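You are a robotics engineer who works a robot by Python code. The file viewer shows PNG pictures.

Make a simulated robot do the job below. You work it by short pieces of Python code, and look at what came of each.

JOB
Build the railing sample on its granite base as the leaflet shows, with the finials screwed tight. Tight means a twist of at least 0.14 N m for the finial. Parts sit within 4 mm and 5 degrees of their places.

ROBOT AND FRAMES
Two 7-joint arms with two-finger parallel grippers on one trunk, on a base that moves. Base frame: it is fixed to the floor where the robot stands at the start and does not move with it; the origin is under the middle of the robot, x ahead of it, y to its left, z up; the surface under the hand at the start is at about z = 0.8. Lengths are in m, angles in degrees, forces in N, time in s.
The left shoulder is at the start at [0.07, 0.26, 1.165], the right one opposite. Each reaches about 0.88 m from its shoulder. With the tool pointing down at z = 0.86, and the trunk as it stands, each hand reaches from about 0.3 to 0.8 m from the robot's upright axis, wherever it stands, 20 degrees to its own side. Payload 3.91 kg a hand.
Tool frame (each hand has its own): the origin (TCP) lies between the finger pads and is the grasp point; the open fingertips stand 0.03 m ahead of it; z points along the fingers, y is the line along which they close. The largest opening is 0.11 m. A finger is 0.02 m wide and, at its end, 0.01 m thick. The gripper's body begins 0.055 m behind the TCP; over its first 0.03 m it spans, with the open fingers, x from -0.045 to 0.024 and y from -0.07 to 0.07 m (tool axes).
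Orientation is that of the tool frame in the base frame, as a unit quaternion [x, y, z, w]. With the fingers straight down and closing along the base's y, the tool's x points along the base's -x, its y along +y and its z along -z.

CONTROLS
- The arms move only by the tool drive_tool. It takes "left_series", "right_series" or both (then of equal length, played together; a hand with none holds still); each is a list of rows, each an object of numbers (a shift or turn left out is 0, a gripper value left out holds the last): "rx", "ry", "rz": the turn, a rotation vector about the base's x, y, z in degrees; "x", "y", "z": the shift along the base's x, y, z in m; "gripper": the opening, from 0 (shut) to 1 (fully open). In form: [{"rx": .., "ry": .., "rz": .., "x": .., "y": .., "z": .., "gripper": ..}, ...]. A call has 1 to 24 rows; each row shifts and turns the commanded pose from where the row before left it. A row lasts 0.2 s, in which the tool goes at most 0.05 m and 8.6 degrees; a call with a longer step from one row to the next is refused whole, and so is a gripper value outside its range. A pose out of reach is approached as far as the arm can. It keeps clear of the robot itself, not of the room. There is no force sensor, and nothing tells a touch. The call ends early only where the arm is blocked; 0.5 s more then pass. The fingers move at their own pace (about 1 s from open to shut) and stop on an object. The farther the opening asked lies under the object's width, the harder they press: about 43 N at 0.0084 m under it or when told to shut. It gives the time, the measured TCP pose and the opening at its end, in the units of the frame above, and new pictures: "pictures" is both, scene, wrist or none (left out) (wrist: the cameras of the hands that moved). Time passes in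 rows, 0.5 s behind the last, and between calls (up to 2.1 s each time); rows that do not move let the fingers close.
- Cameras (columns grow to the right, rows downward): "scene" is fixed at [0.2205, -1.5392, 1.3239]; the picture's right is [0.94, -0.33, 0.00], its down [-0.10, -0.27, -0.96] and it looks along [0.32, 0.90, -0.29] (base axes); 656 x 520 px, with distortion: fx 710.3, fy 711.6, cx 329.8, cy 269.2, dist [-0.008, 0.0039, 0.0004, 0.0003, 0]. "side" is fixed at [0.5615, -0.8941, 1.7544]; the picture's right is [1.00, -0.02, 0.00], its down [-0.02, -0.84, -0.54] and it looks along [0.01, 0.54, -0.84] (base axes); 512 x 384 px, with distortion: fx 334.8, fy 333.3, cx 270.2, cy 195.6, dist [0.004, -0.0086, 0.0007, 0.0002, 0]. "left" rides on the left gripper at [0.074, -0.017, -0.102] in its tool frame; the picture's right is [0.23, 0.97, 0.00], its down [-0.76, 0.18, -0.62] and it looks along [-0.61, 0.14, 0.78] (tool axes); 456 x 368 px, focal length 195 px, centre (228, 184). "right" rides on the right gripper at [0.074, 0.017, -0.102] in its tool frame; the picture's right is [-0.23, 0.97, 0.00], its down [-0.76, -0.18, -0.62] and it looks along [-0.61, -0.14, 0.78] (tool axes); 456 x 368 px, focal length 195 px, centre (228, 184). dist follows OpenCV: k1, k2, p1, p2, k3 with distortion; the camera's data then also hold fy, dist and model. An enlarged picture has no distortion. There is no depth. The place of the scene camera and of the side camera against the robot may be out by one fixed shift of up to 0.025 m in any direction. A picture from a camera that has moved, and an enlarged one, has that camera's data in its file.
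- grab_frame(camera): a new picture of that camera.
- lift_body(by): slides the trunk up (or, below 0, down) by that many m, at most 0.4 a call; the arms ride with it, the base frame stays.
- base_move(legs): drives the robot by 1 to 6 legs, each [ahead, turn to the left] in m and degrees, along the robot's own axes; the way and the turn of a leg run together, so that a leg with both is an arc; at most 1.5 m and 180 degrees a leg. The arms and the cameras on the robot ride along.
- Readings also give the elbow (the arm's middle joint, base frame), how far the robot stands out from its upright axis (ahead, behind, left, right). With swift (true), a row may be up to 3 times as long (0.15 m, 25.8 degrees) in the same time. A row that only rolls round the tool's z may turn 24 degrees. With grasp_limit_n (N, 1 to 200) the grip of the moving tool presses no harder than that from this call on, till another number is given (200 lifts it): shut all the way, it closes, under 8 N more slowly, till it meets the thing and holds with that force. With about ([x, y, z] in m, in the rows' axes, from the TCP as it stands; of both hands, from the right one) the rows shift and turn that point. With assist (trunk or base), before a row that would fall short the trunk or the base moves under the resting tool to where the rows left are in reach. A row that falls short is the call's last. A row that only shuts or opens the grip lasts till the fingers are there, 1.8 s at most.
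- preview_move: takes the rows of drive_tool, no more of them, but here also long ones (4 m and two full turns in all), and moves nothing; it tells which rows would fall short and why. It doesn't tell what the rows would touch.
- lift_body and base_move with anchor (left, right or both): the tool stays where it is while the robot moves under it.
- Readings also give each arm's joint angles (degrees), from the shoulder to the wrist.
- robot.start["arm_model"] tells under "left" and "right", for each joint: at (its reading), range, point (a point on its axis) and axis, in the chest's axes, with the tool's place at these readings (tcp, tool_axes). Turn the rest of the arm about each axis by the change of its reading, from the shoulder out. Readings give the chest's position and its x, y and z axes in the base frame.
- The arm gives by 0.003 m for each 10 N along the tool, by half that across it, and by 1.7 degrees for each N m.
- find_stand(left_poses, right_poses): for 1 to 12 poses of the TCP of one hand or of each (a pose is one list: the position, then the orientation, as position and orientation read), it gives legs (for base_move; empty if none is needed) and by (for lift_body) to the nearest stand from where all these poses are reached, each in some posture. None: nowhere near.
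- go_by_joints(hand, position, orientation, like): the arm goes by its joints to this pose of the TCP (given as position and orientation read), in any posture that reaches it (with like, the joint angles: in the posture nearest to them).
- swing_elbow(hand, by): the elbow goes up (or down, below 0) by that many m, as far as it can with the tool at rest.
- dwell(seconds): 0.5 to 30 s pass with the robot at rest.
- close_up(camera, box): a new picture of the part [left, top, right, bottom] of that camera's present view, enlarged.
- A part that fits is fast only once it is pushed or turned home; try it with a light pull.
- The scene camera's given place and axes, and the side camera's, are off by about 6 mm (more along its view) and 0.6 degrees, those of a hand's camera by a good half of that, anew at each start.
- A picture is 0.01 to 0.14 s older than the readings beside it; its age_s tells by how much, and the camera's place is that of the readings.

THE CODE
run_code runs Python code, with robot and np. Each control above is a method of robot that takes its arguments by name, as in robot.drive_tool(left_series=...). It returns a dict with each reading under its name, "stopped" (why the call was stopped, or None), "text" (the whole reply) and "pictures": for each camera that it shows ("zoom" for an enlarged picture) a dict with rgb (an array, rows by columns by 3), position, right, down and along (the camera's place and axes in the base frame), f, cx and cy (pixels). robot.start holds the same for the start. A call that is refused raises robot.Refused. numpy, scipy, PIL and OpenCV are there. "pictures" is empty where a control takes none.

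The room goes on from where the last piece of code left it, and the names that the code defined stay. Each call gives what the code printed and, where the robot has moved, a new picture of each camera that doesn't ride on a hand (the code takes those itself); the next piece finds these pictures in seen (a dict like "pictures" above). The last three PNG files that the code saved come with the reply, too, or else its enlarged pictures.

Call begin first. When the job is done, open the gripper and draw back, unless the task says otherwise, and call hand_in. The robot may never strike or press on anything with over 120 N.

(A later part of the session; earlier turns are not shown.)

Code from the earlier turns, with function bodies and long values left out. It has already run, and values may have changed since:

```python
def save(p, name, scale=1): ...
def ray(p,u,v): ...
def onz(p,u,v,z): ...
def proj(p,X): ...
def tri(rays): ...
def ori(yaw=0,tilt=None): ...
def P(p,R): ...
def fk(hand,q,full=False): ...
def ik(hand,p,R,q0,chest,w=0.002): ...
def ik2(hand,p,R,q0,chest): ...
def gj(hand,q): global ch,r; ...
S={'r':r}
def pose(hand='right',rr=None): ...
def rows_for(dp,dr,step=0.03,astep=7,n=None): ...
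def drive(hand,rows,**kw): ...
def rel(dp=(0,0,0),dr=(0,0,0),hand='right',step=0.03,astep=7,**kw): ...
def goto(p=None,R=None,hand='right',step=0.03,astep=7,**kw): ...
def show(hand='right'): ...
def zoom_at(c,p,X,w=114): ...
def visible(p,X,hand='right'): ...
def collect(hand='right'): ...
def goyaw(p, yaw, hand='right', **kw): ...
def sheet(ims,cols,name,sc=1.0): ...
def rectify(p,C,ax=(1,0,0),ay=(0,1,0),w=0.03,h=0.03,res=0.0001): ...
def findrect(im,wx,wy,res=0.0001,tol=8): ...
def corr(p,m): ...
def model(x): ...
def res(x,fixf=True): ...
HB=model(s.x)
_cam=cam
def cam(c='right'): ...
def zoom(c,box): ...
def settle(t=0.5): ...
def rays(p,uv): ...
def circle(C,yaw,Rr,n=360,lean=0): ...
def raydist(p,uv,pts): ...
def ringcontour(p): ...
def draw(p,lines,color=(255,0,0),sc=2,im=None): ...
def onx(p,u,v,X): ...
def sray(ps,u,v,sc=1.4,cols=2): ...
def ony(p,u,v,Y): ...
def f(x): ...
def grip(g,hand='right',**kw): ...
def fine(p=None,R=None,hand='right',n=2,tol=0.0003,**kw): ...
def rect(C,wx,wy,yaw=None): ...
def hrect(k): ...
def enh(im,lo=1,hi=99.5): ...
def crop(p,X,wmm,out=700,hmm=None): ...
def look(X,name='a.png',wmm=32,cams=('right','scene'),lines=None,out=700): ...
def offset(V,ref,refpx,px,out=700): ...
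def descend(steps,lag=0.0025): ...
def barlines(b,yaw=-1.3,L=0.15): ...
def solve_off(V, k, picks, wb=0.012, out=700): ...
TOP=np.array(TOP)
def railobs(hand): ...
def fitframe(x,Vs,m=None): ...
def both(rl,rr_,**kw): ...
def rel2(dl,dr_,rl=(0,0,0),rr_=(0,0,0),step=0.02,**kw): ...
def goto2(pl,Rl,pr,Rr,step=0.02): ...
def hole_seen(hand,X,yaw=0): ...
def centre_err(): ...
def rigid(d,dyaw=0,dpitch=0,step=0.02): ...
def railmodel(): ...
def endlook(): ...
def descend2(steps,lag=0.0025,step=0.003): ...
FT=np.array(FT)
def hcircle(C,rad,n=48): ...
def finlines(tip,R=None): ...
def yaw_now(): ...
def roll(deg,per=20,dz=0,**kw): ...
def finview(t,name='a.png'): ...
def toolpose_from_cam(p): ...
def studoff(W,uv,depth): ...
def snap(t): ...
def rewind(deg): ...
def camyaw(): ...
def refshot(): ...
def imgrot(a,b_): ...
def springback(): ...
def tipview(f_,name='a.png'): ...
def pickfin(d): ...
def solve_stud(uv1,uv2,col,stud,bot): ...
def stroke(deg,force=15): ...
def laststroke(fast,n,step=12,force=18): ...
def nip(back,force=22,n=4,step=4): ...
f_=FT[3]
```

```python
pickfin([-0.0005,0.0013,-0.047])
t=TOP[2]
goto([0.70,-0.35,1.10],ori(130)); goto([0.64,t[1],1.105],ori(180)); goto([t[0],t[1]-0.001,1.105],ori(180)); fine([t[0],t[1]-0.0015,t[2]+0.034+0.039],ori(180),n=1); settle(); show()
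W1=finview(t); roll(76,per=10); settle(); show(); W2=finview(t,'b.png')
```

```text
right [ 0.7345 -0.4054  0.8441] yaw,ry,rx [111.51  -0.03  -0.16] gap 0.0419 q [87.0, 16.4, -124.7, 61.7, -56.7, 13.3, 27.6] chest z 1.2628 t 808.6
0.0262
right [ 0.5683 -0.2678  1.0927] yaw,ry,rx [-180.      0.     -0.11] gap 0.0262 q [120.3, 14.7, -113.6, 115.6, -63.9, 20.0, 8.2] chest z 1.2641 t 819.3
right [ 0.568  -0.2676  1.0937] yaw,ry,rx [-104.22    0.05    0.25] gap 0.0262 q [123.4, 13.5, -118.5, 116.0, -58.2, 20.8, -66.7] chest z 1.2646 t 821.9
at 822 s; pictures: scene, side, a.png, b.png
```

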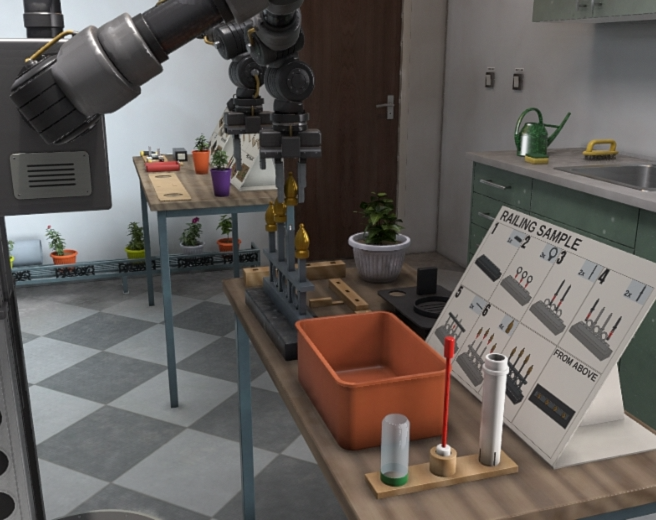

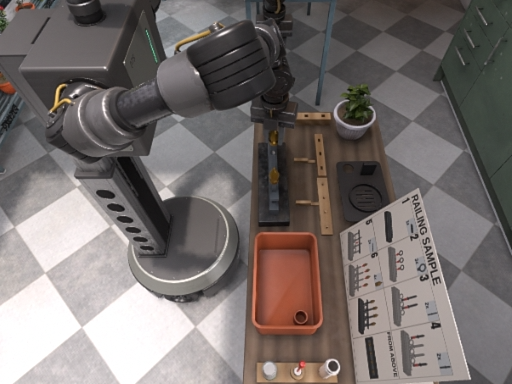

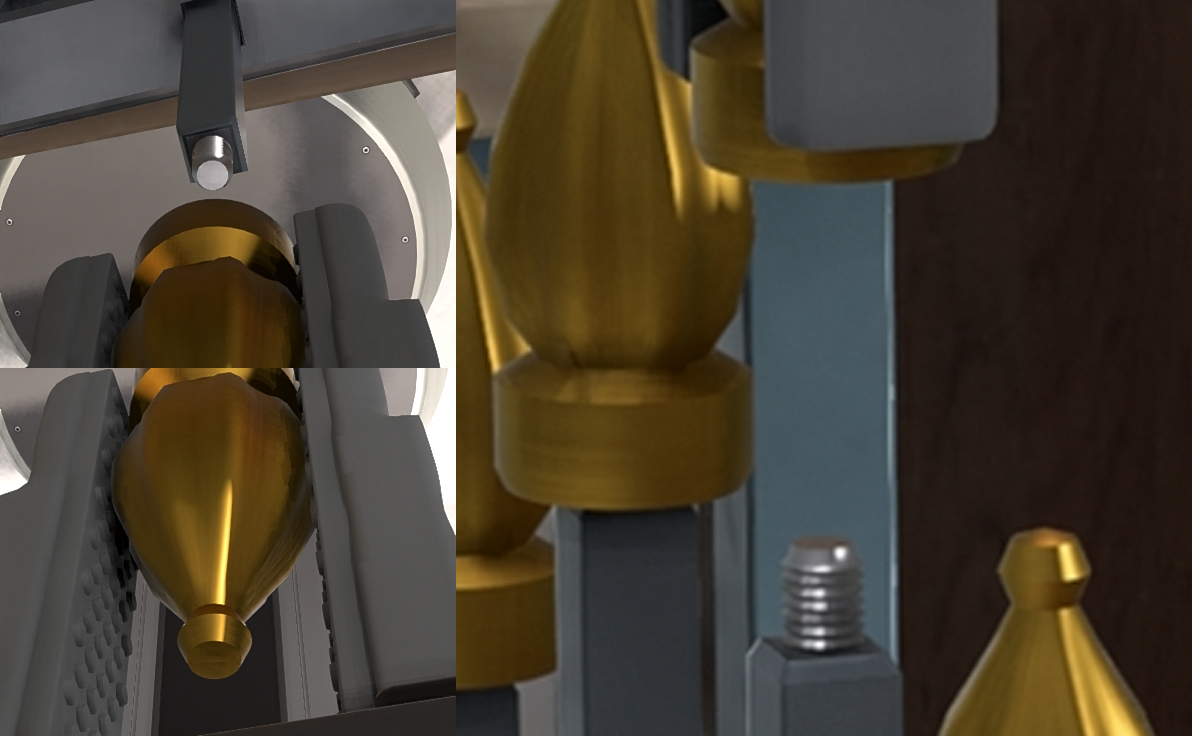

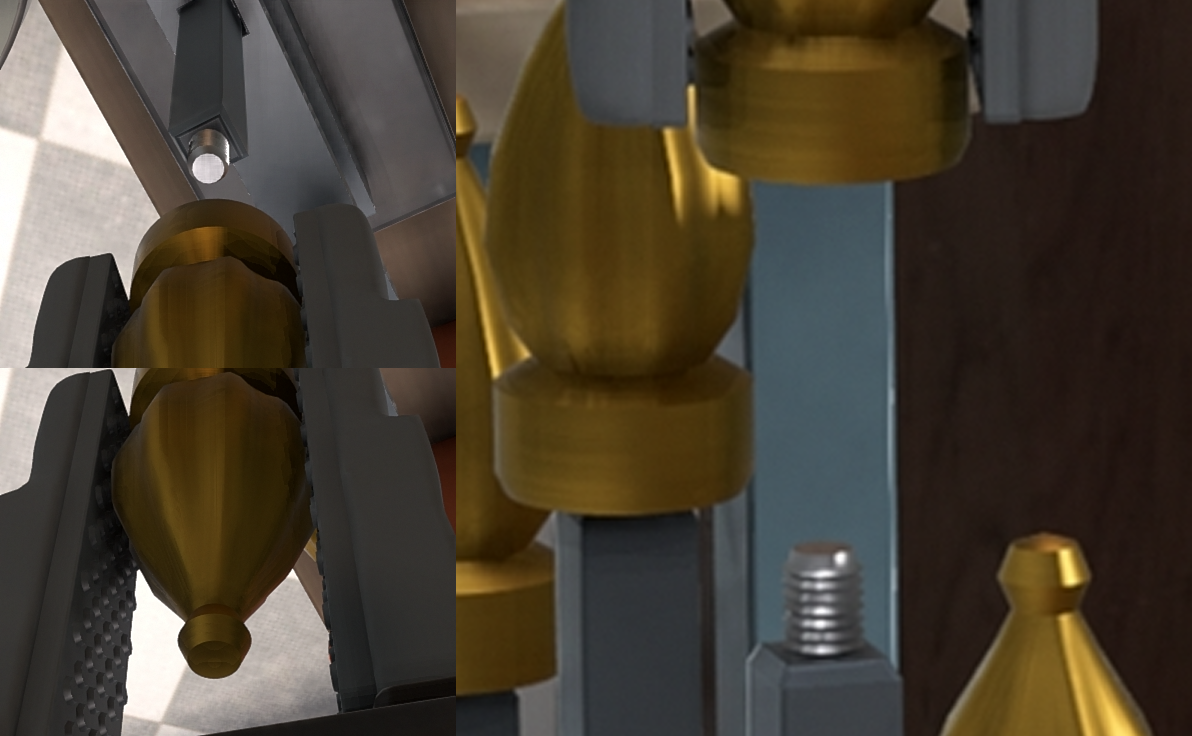

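```python
d=solve_stud((211,175),(208,167),(834,110),(822,549),184)
rel(d,step=0.008); settle(); show(); W3=finview(t)
```

```text
gap 38.1 wrist [-0.8933  1.1981] [-1.2377  1.1999] scene dx at equal y -1.81
move -1.463634839068754 1.199009391229855
right [ 0.5669 -0.2677  1.059 ] yaw,ry,rx [-104.22    0.05    0.25] gap 0.0262 q [119.2, 12.8, -119.8, 116.4, -57.4, 15.9, -66.2] chest z 1.2646 t 823.9
at 824 s; pictures: scene, side, a.png
```

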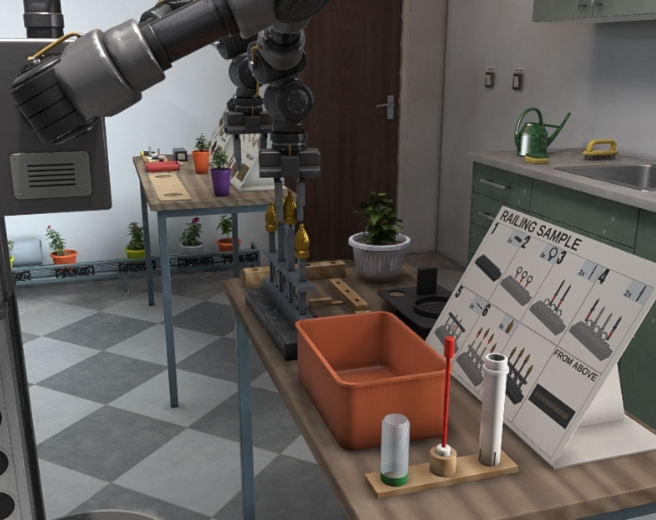

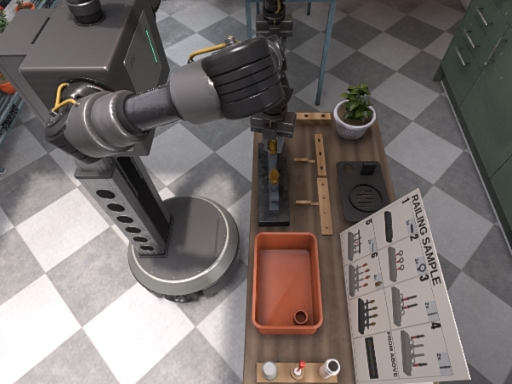

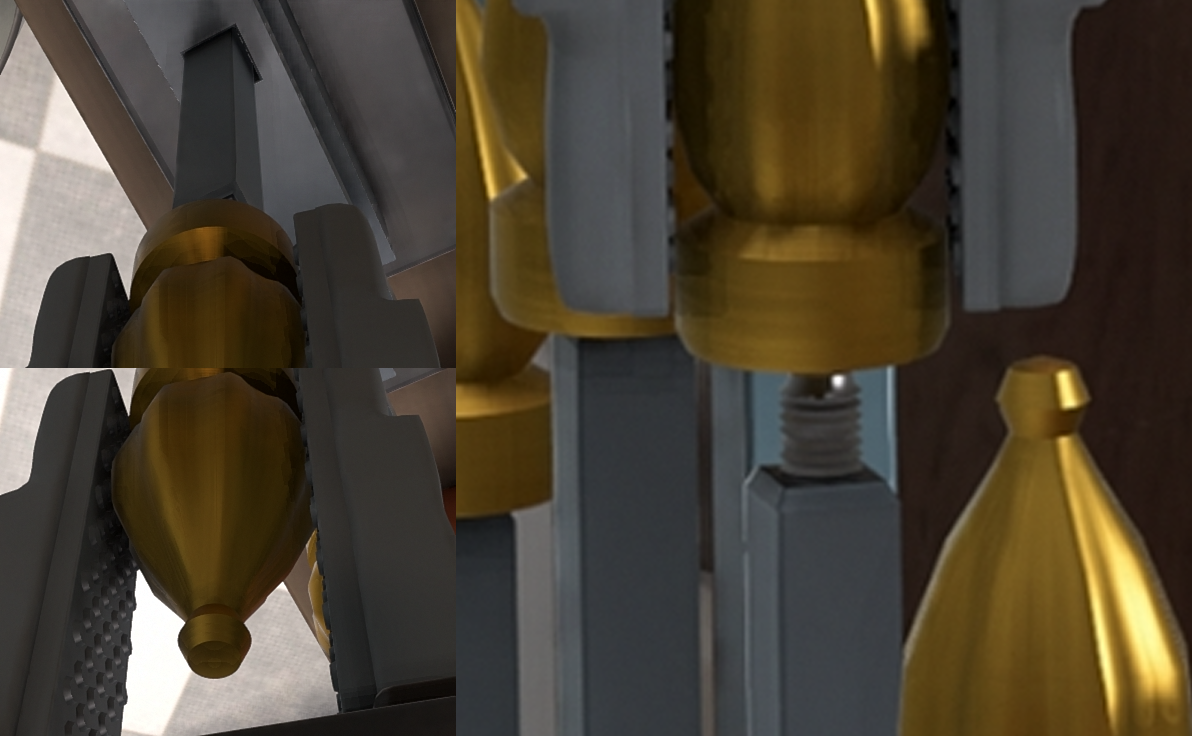

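```python
rel([0.0007,0,0])
lag=descend([0.003,0.002,0.002,0.002,0.001,0.001],lag=0.0016)
settle(); show(); ims=[snap(t)]
if pose()[0][2]<t[2]+0.0315:
    for i in range(4):
        roll(-56,per=8); print(pose()[0],round(yaw_now(),1),S['r']['right_finger_gap'],S['r']['right_joint angles']); ims.append(snap(t))
sheet(ims,5,'a.png',0.9)
```

```text
[ 0.5679 -0.2686  1.0553] lag 0.6
[ 0.5668 -0.2679  1.053 ] lag 0.3
[ 0.5679 -0.268   1.0517] lag 1.0
[ 0.5679 -0.268   1.0517] lag 3.0
right [ 0.5679 -0.268   1.0517] yaw,ry,rx [-104.22    0.05    0.25] gap 0.0262 q [118.2, 12.5, -120.2, 116.0, -57.3, 15.0, -66.5] chest z 1.2646 t 827.2
[ 0.5681 -0.2675  1.0514] 199.8 0.0262 [116.2, 13.5, -117.0, 115.9, -60.9, 14.0, -10.9]
[ 0.5682 -0.268   1.0512] 143.9 0.0261 [113.5, 14.6, -112.9, 115.4, -65.5, 13.4, 44.1]
[ 0.5679 -0.2676  1.051 ] 87.9 0.0261 [111.5, 15.0, -109.9, 115.1, -68.9, 13.0, 99.7]
[ 0.5661 -0.2674  1.05  ] 32.0 0.0261 [111.1, 15.2, -109.9, 115.2, -68.8, 12.5, 155.6]
at 834 s; pictures: scene, side, a.png
```

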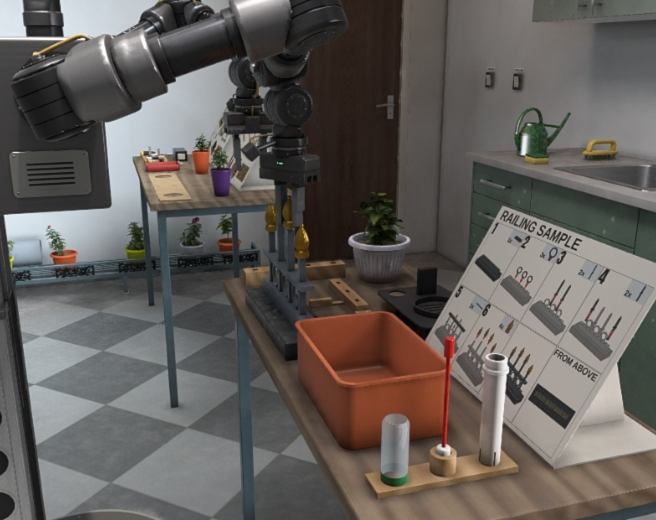

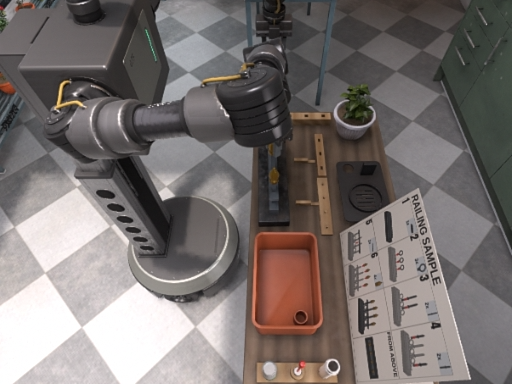

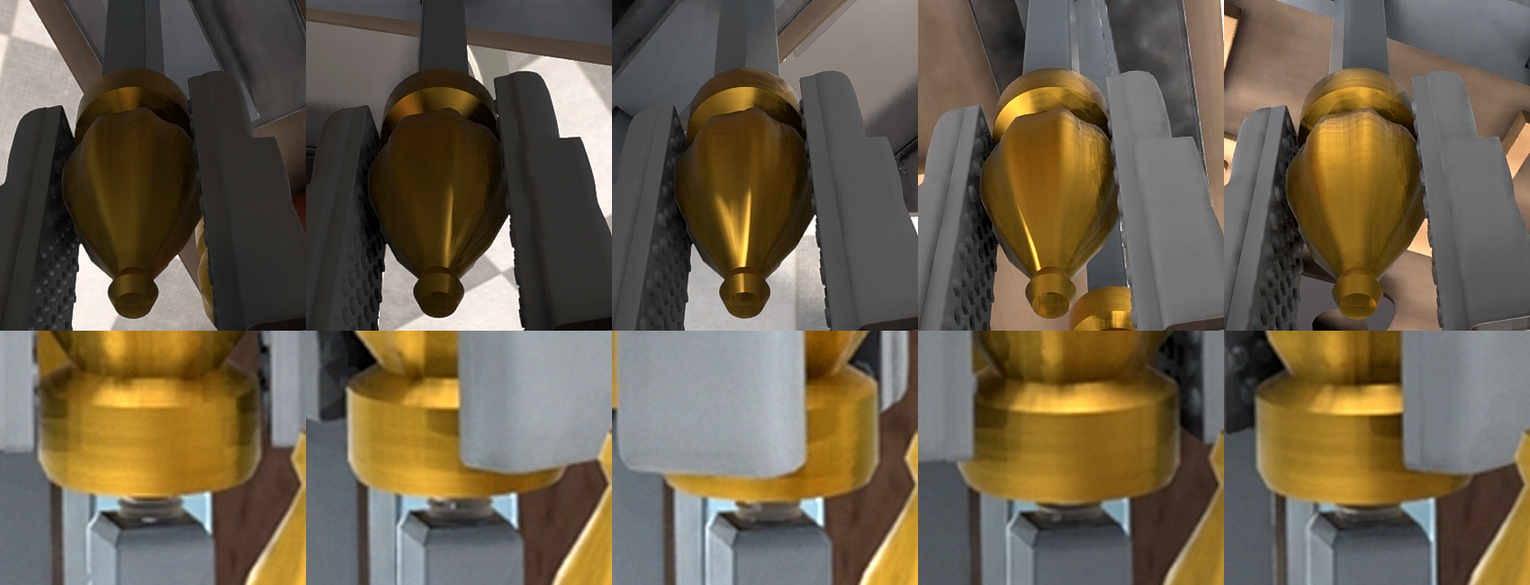

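```python
rel([0,0,0.0016]); ims=[]
for i in range(3):
    if not rewind(315): break
    show()
    if not stroke(315): break
    ims.append(snap(t))
sheet(ims,3,'a.png',1)
```

```text
right [ 0.5669 -0.2671  1.0527] yaw,ry,rx [-13.21   0.11   0.01] gap 0.037 q [122.5, 9.7, -127.4, 116.5, -48.8, 16.0, -156.0] chest z 1.2673 t 840.3
stroke 315 [ 0.568  -0.2682  1.0509] 31.8 gap 0.0263 0.0262 [109.1, 15.9, -106.8, 114.6, -72.0, 12.3, 155.0]
right [ 0.5681 -0.2675  1.0512] yaw,ry,rx [-13.21   0.21   0.14] gap 0.0372 q [122.2, 9.8, -127.0, 116.2, -49.4, 16.3, -156.2] chest z 1.2664 t 855.7
stroke 315 [ 0.5679 -0.2673  1.0488] 31.7 gap 0.0261 0.0261 [109.4, 15.7, -107.3, 114.7, -71.6, 12.3, 155.1]
right [ 0.5669 -0.2676  1.0482] yaw,ry,rx [-13.1    0.21   0.14] gap 0.0371 q [122.4, 9.5, -128.0, 116.3, -48.2, 16.1, -156.2] chest z 1.267 t 871.5
stroke 315 [ 0.5673 -0.2689  1.0493] 31.6 gap 0.0262 0.0262 [109.1, 15.8, -106.7, 114.7, -72.2, 12.2, 155.3]
at 881 s; pictures: scene, side, a.png
```

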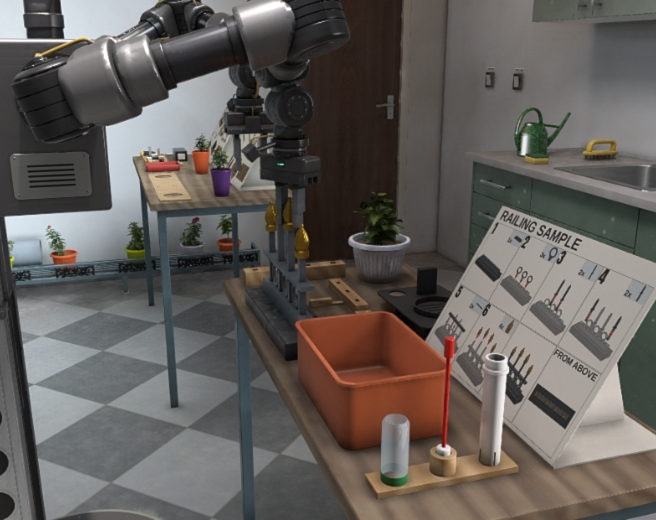

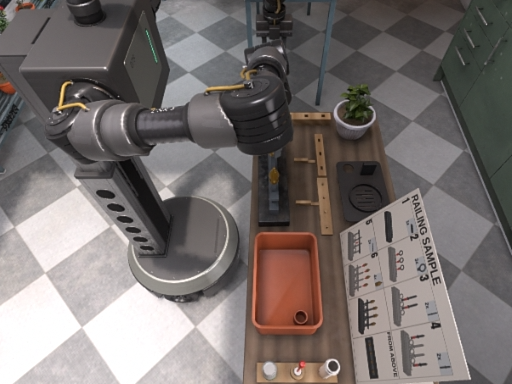

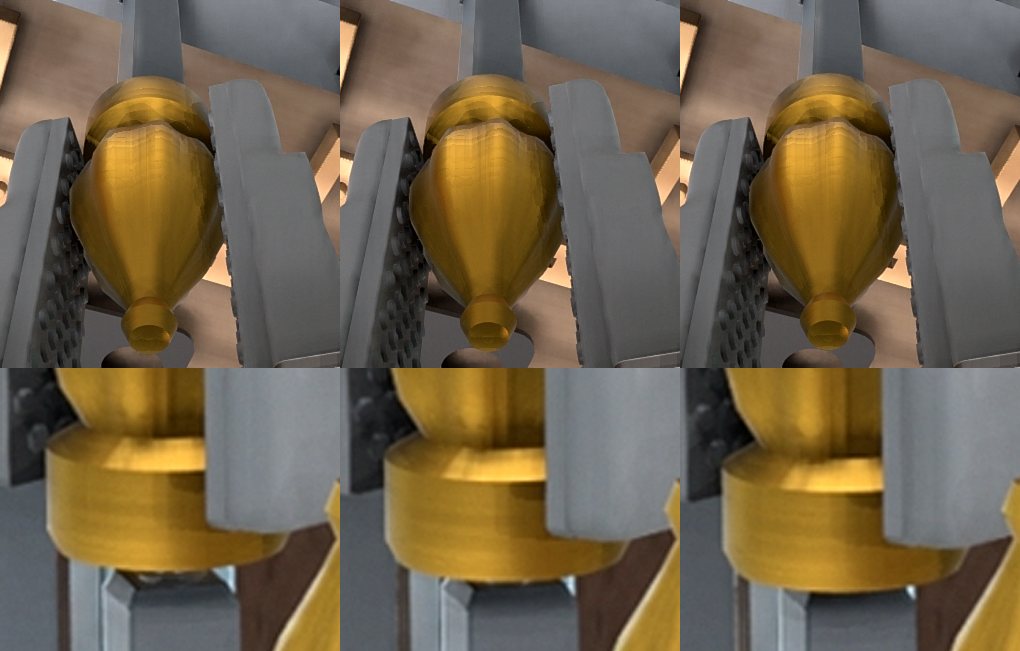

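```python
rewind(315); ims=laststroke(183,10)
springback()
sheet([ims[0]]+ims[1:][-7:],4,'a.png',1)
```

```text
195 lag 0.34 0.0259 [ 0.568  -0.2673  1.0476]
207 lag 0.09 0.0259 [ 0.5681 -0.2673  1.0479]
219 lag 0.20 0.0259 [ 0.5682 -0.2673  1.0477]
231 lag 0.31 0.0259 [ 0.5685 -0.2674  1.0478]
243 lag 0.13 0.0259 [ 0.568  -0.2673  1.0478]
255 lag 0.32 0.0259 [ 0.5684 -0.2676  1.0478]
267 lag 0.36 0.0254 [ 0.5663 -0.2682  1.0485]
279 lag 0.50 0.0258 [ 0.5662 -0.2679  1.0488]
291 lag 0.62 0.0258 [ 0.5679 -0.2672  1.0477]
reading -0.495 deg picture (array([-0.77 , -0.257, -0.817]), 133, np.float64(0.5))
at 905 s; pictures: scene, side, a.png
```

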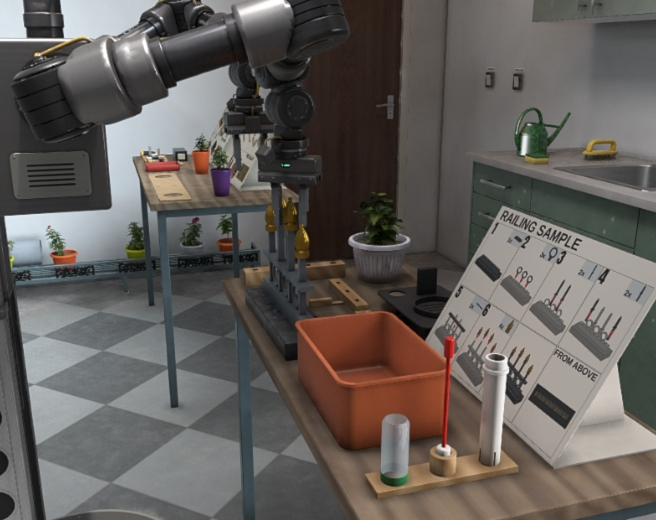

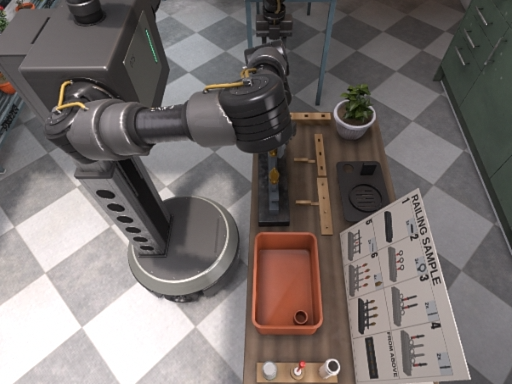

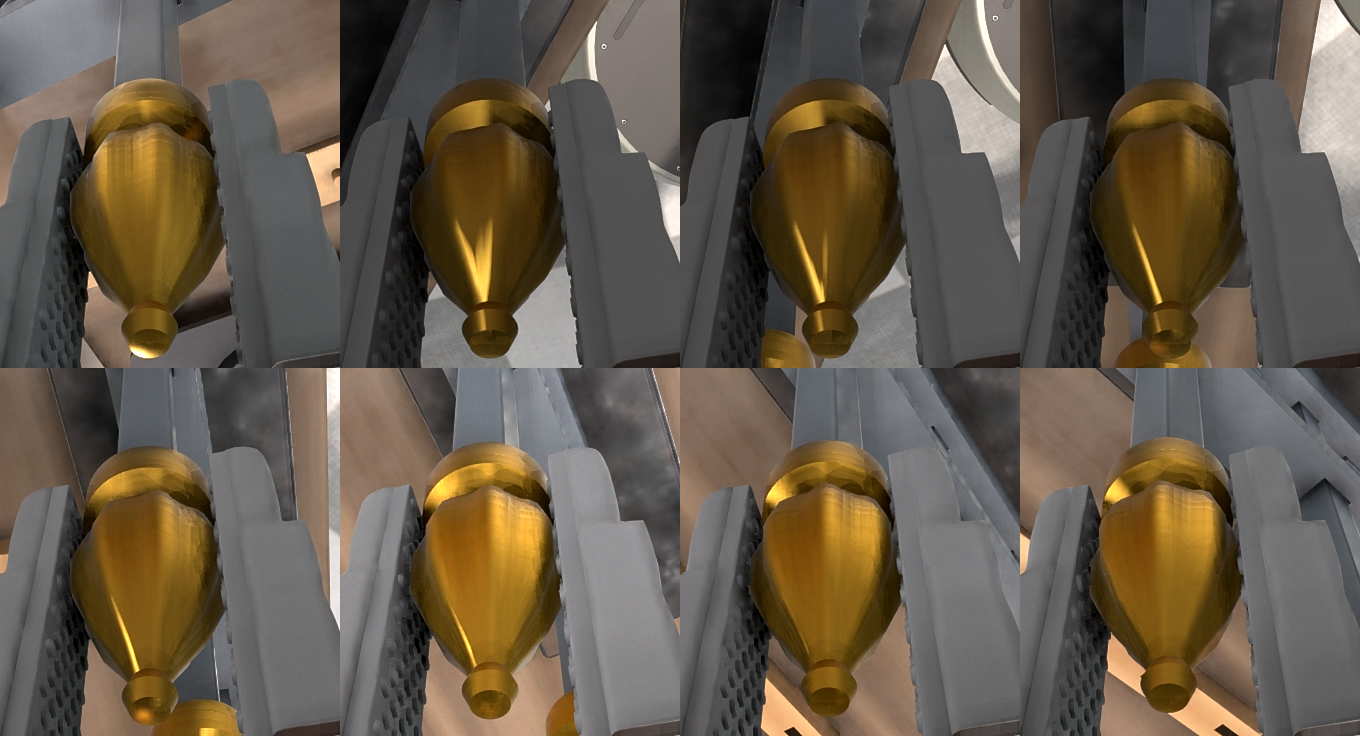

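```python
nip(58,force=22,n=3,step=4)
```

```text
lag 0.88 0.0259
lag 0.64 0.0258
lag 0.60 0.0261
reading -0.510 deg picture (array([-0.878, -0.192,  0.019]), 106, np.float64(0.3))
at 913 s; pictures: scene, side, a.png
```

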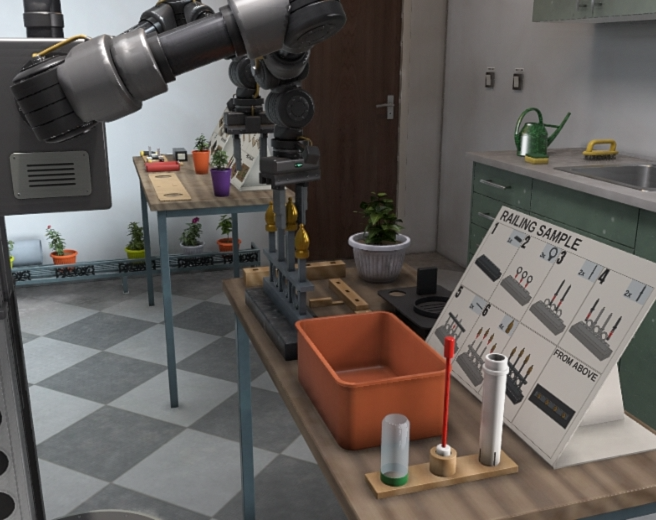

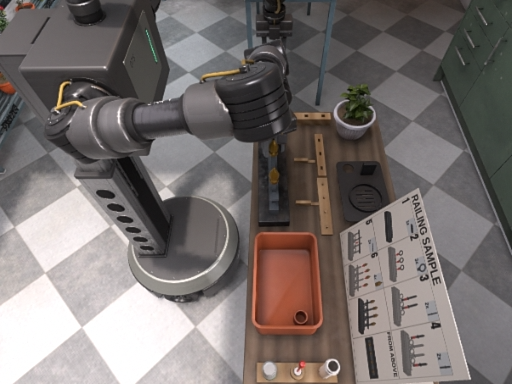

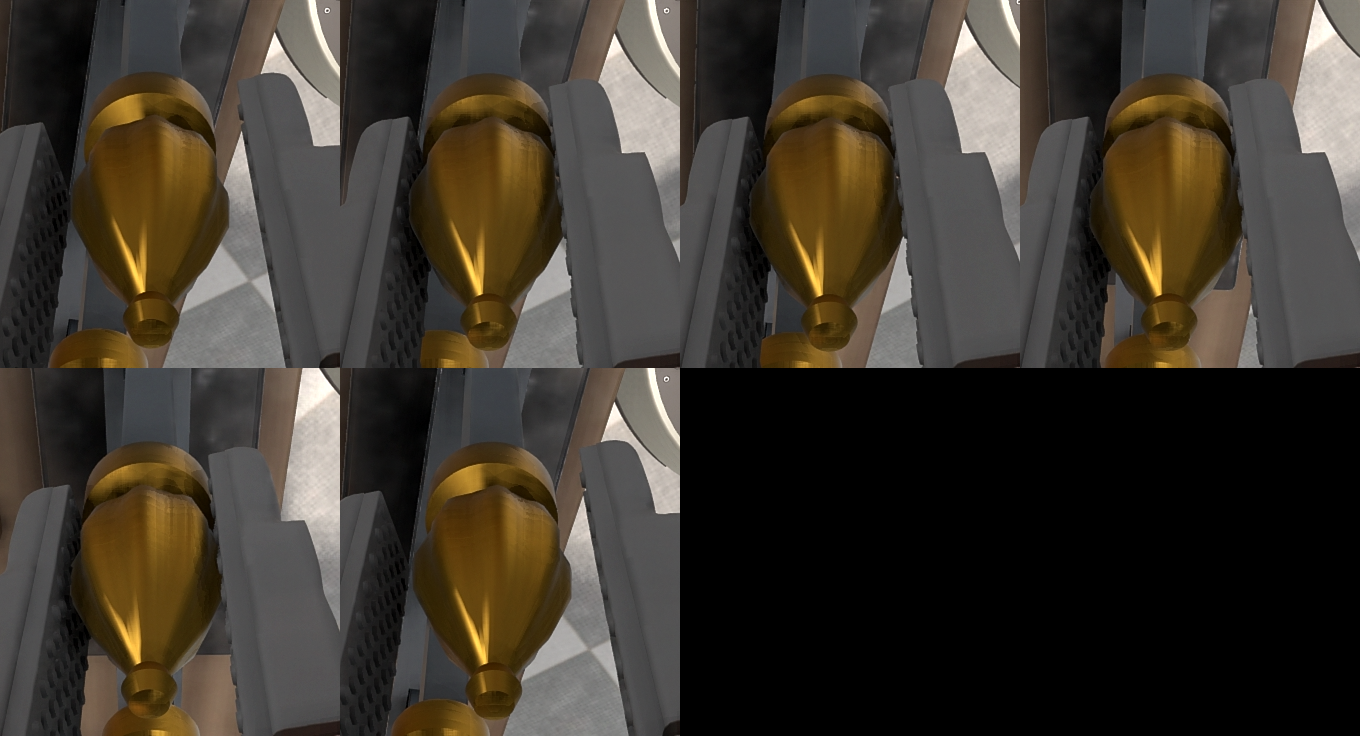

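```python
grip(0.42); rel([0,0,0.08],step=0.02); goto([0.70,-0.24,1.13],ori(150)); grip(1.0); goto([0.72,-0.232,1.08],ori(192))
goto([0.715,-0.232,1.03],ori(192,[0,35,0])); settle(); show()
I1=cam(); z=zoom('right',[110,50,350,244]); 
save(np.rot90(z['rgb'],2).copy(),'a.png',2.6)
I1z=[zoom_at('right',I1,HB[k]+[0,0,0.05],w=76) for k in (0,2,4,6)]
sheet([np.rot90(q['rgb'],2) for q in I1z],2,'b.png',1.4)
save(zoom('scene',[215,180,385,370]),'c.png',2)
```

```text
!! None ['right hand out of reach, approached as far as the arm can: row 3 (row 3: joint 3 at its end (1 is at the shoulder); short by 0.005 m and 3.0 degrees)']
right [ 0.7172 -0.2317  1.0547] yaw,ry,rx [-168.14   17.94   -0.01] gap 0.1101 q [107.6, -14.1, -146.8, 46.1, -65.3, 68.6, -45.8] chest z 1.2652 t 921.4
at 921 s; pictures: scene, side, a.png, b.png, c.png
```

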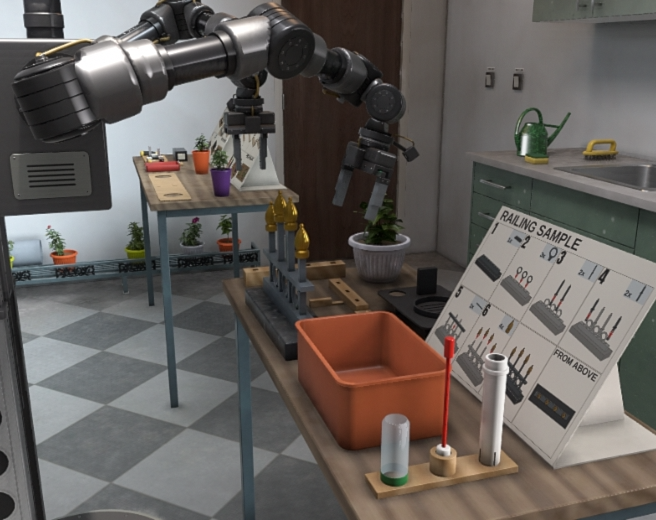

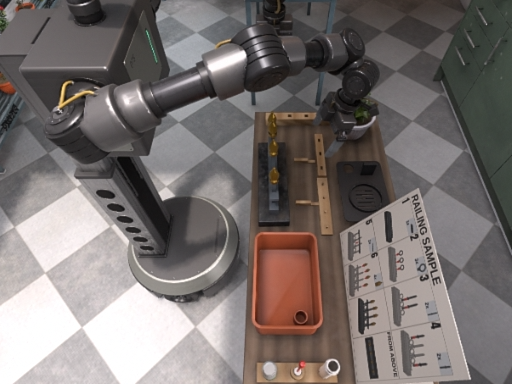

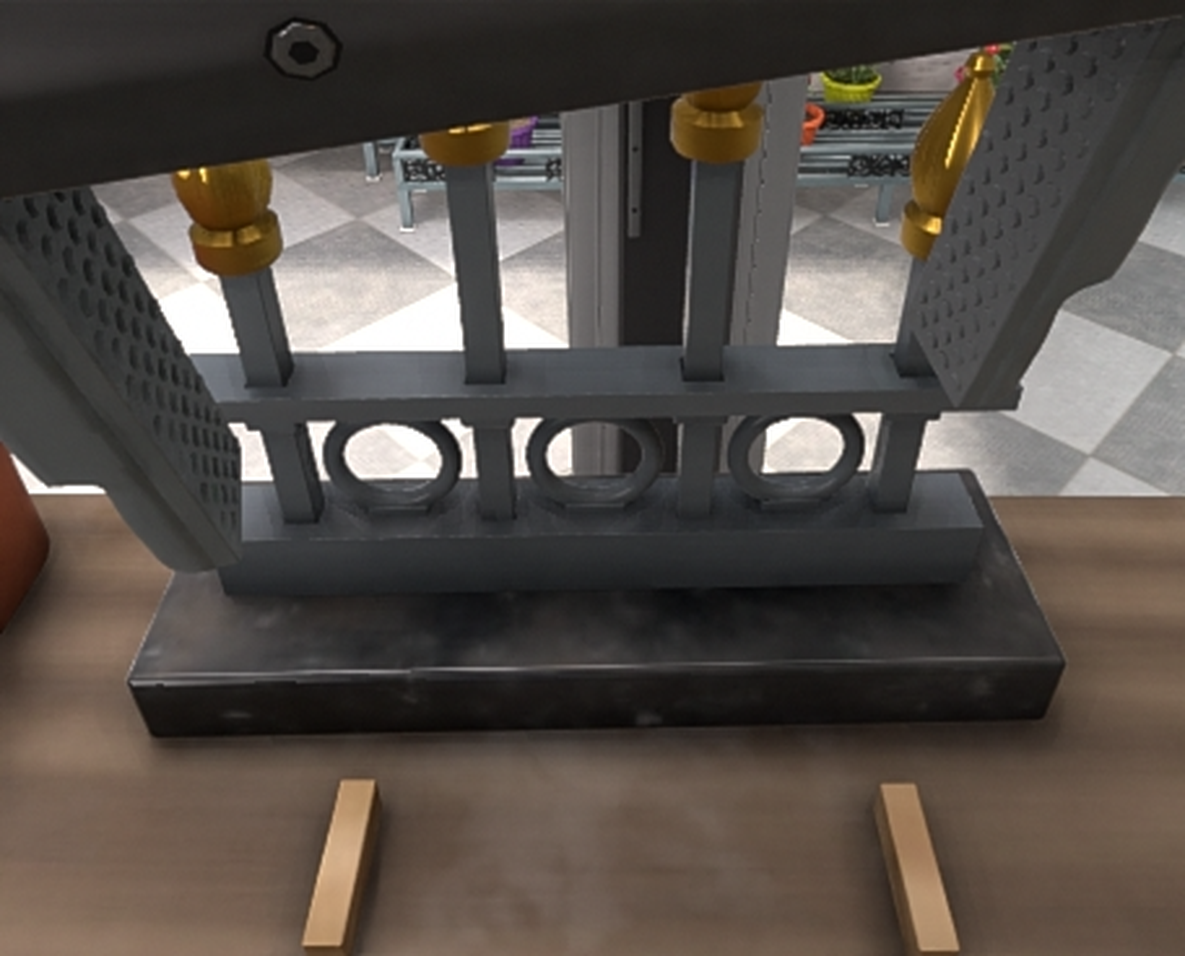

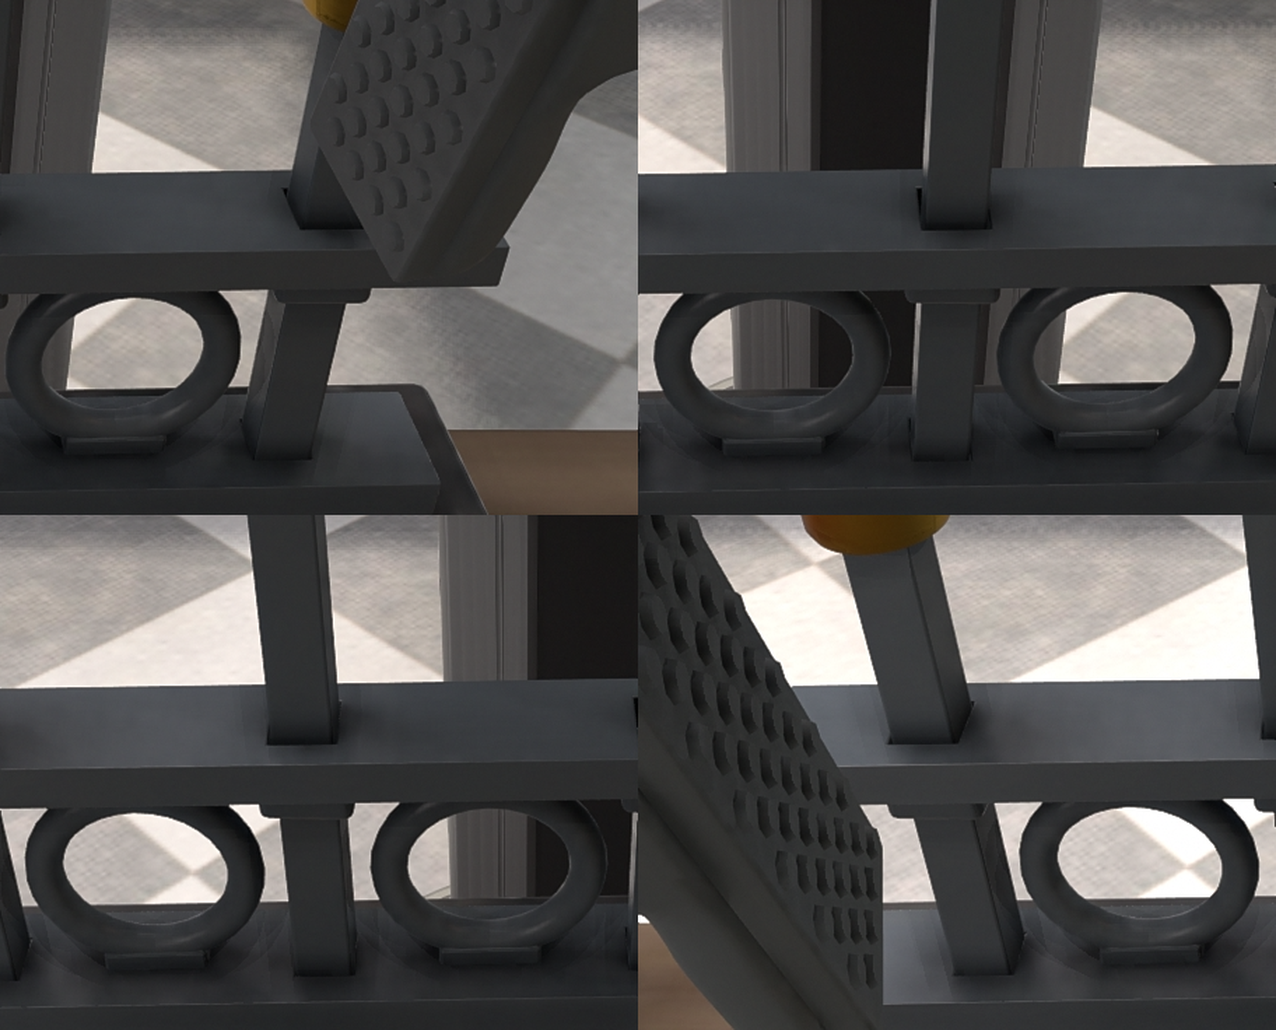

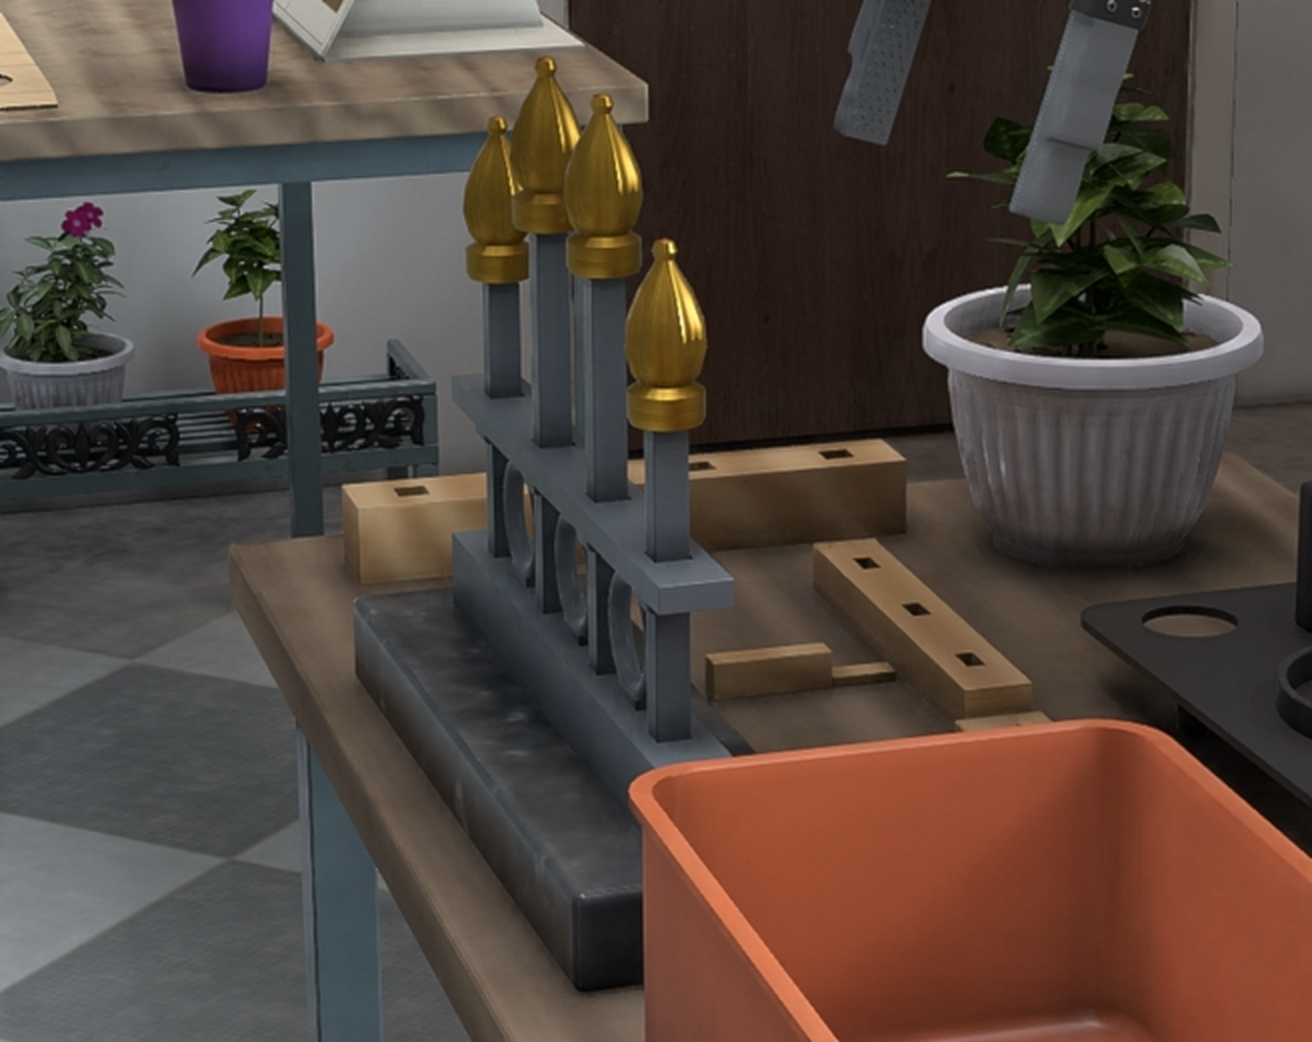

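```python
goto([0.70,-0.25,1.13],ori(185)); goto([0.62,-0.45,1.16],ori(120)); goto([0.52,-0.52,1.16],ori(90)); show()
grip(1.0,hand='left'); goto([0.52,0.18,1.15],ori(-90),hand='left'); settle(2); show('left')
St=zoom('scene',[240,185,349,271]); Sd=zoom('side',[240,105,310,235])
exp=[HB[k]+[0,0,(0.109 if k in (0,6) else 0.1445)+0.0614] for k in (0,2,4,6)]
mk=[[e+[-0.004,0,0],e+[0.004,0,0]] for e in exp]+[[e,e-[0,0,0.012]] for e in exp]
save(draw(St,mk,sc=1.8,color=(0,255,0)),'a.png'); save(draw(Sd,mk+[rect(HB[3]+[0,0,0.0635],0.026,0.279)],sc=2.4,color=(0,255,0)),'b.png')
now=_cam('side')['rgb']; sheet([robot.start['pictures']['side']['rgb'][70:384,230:490],now[70:384,230:490]],2,'c.png',2.5)
```

```text
right [ 0.5204 -0.5214  1.1591] yaw,ry,rx [90.32  0.32 -0.  ] gap 0.1101 q [141.0, 50.8, -127.8, 126.0, -76.2, 27.1, 66.6] chest z 1.2666 t 926.7
left [0.5198 0.1806 1.1504] yaw,ry,rx [-90.4   0.   -0. ] gap 0.1101 q [137.3, 50.9, -121.8, 131.3, -76.4, 25.6, 76.2] chest z 1.2666 t 931.0
at 931 s; pictures: scene, side, a.png, b.png, c.png
```

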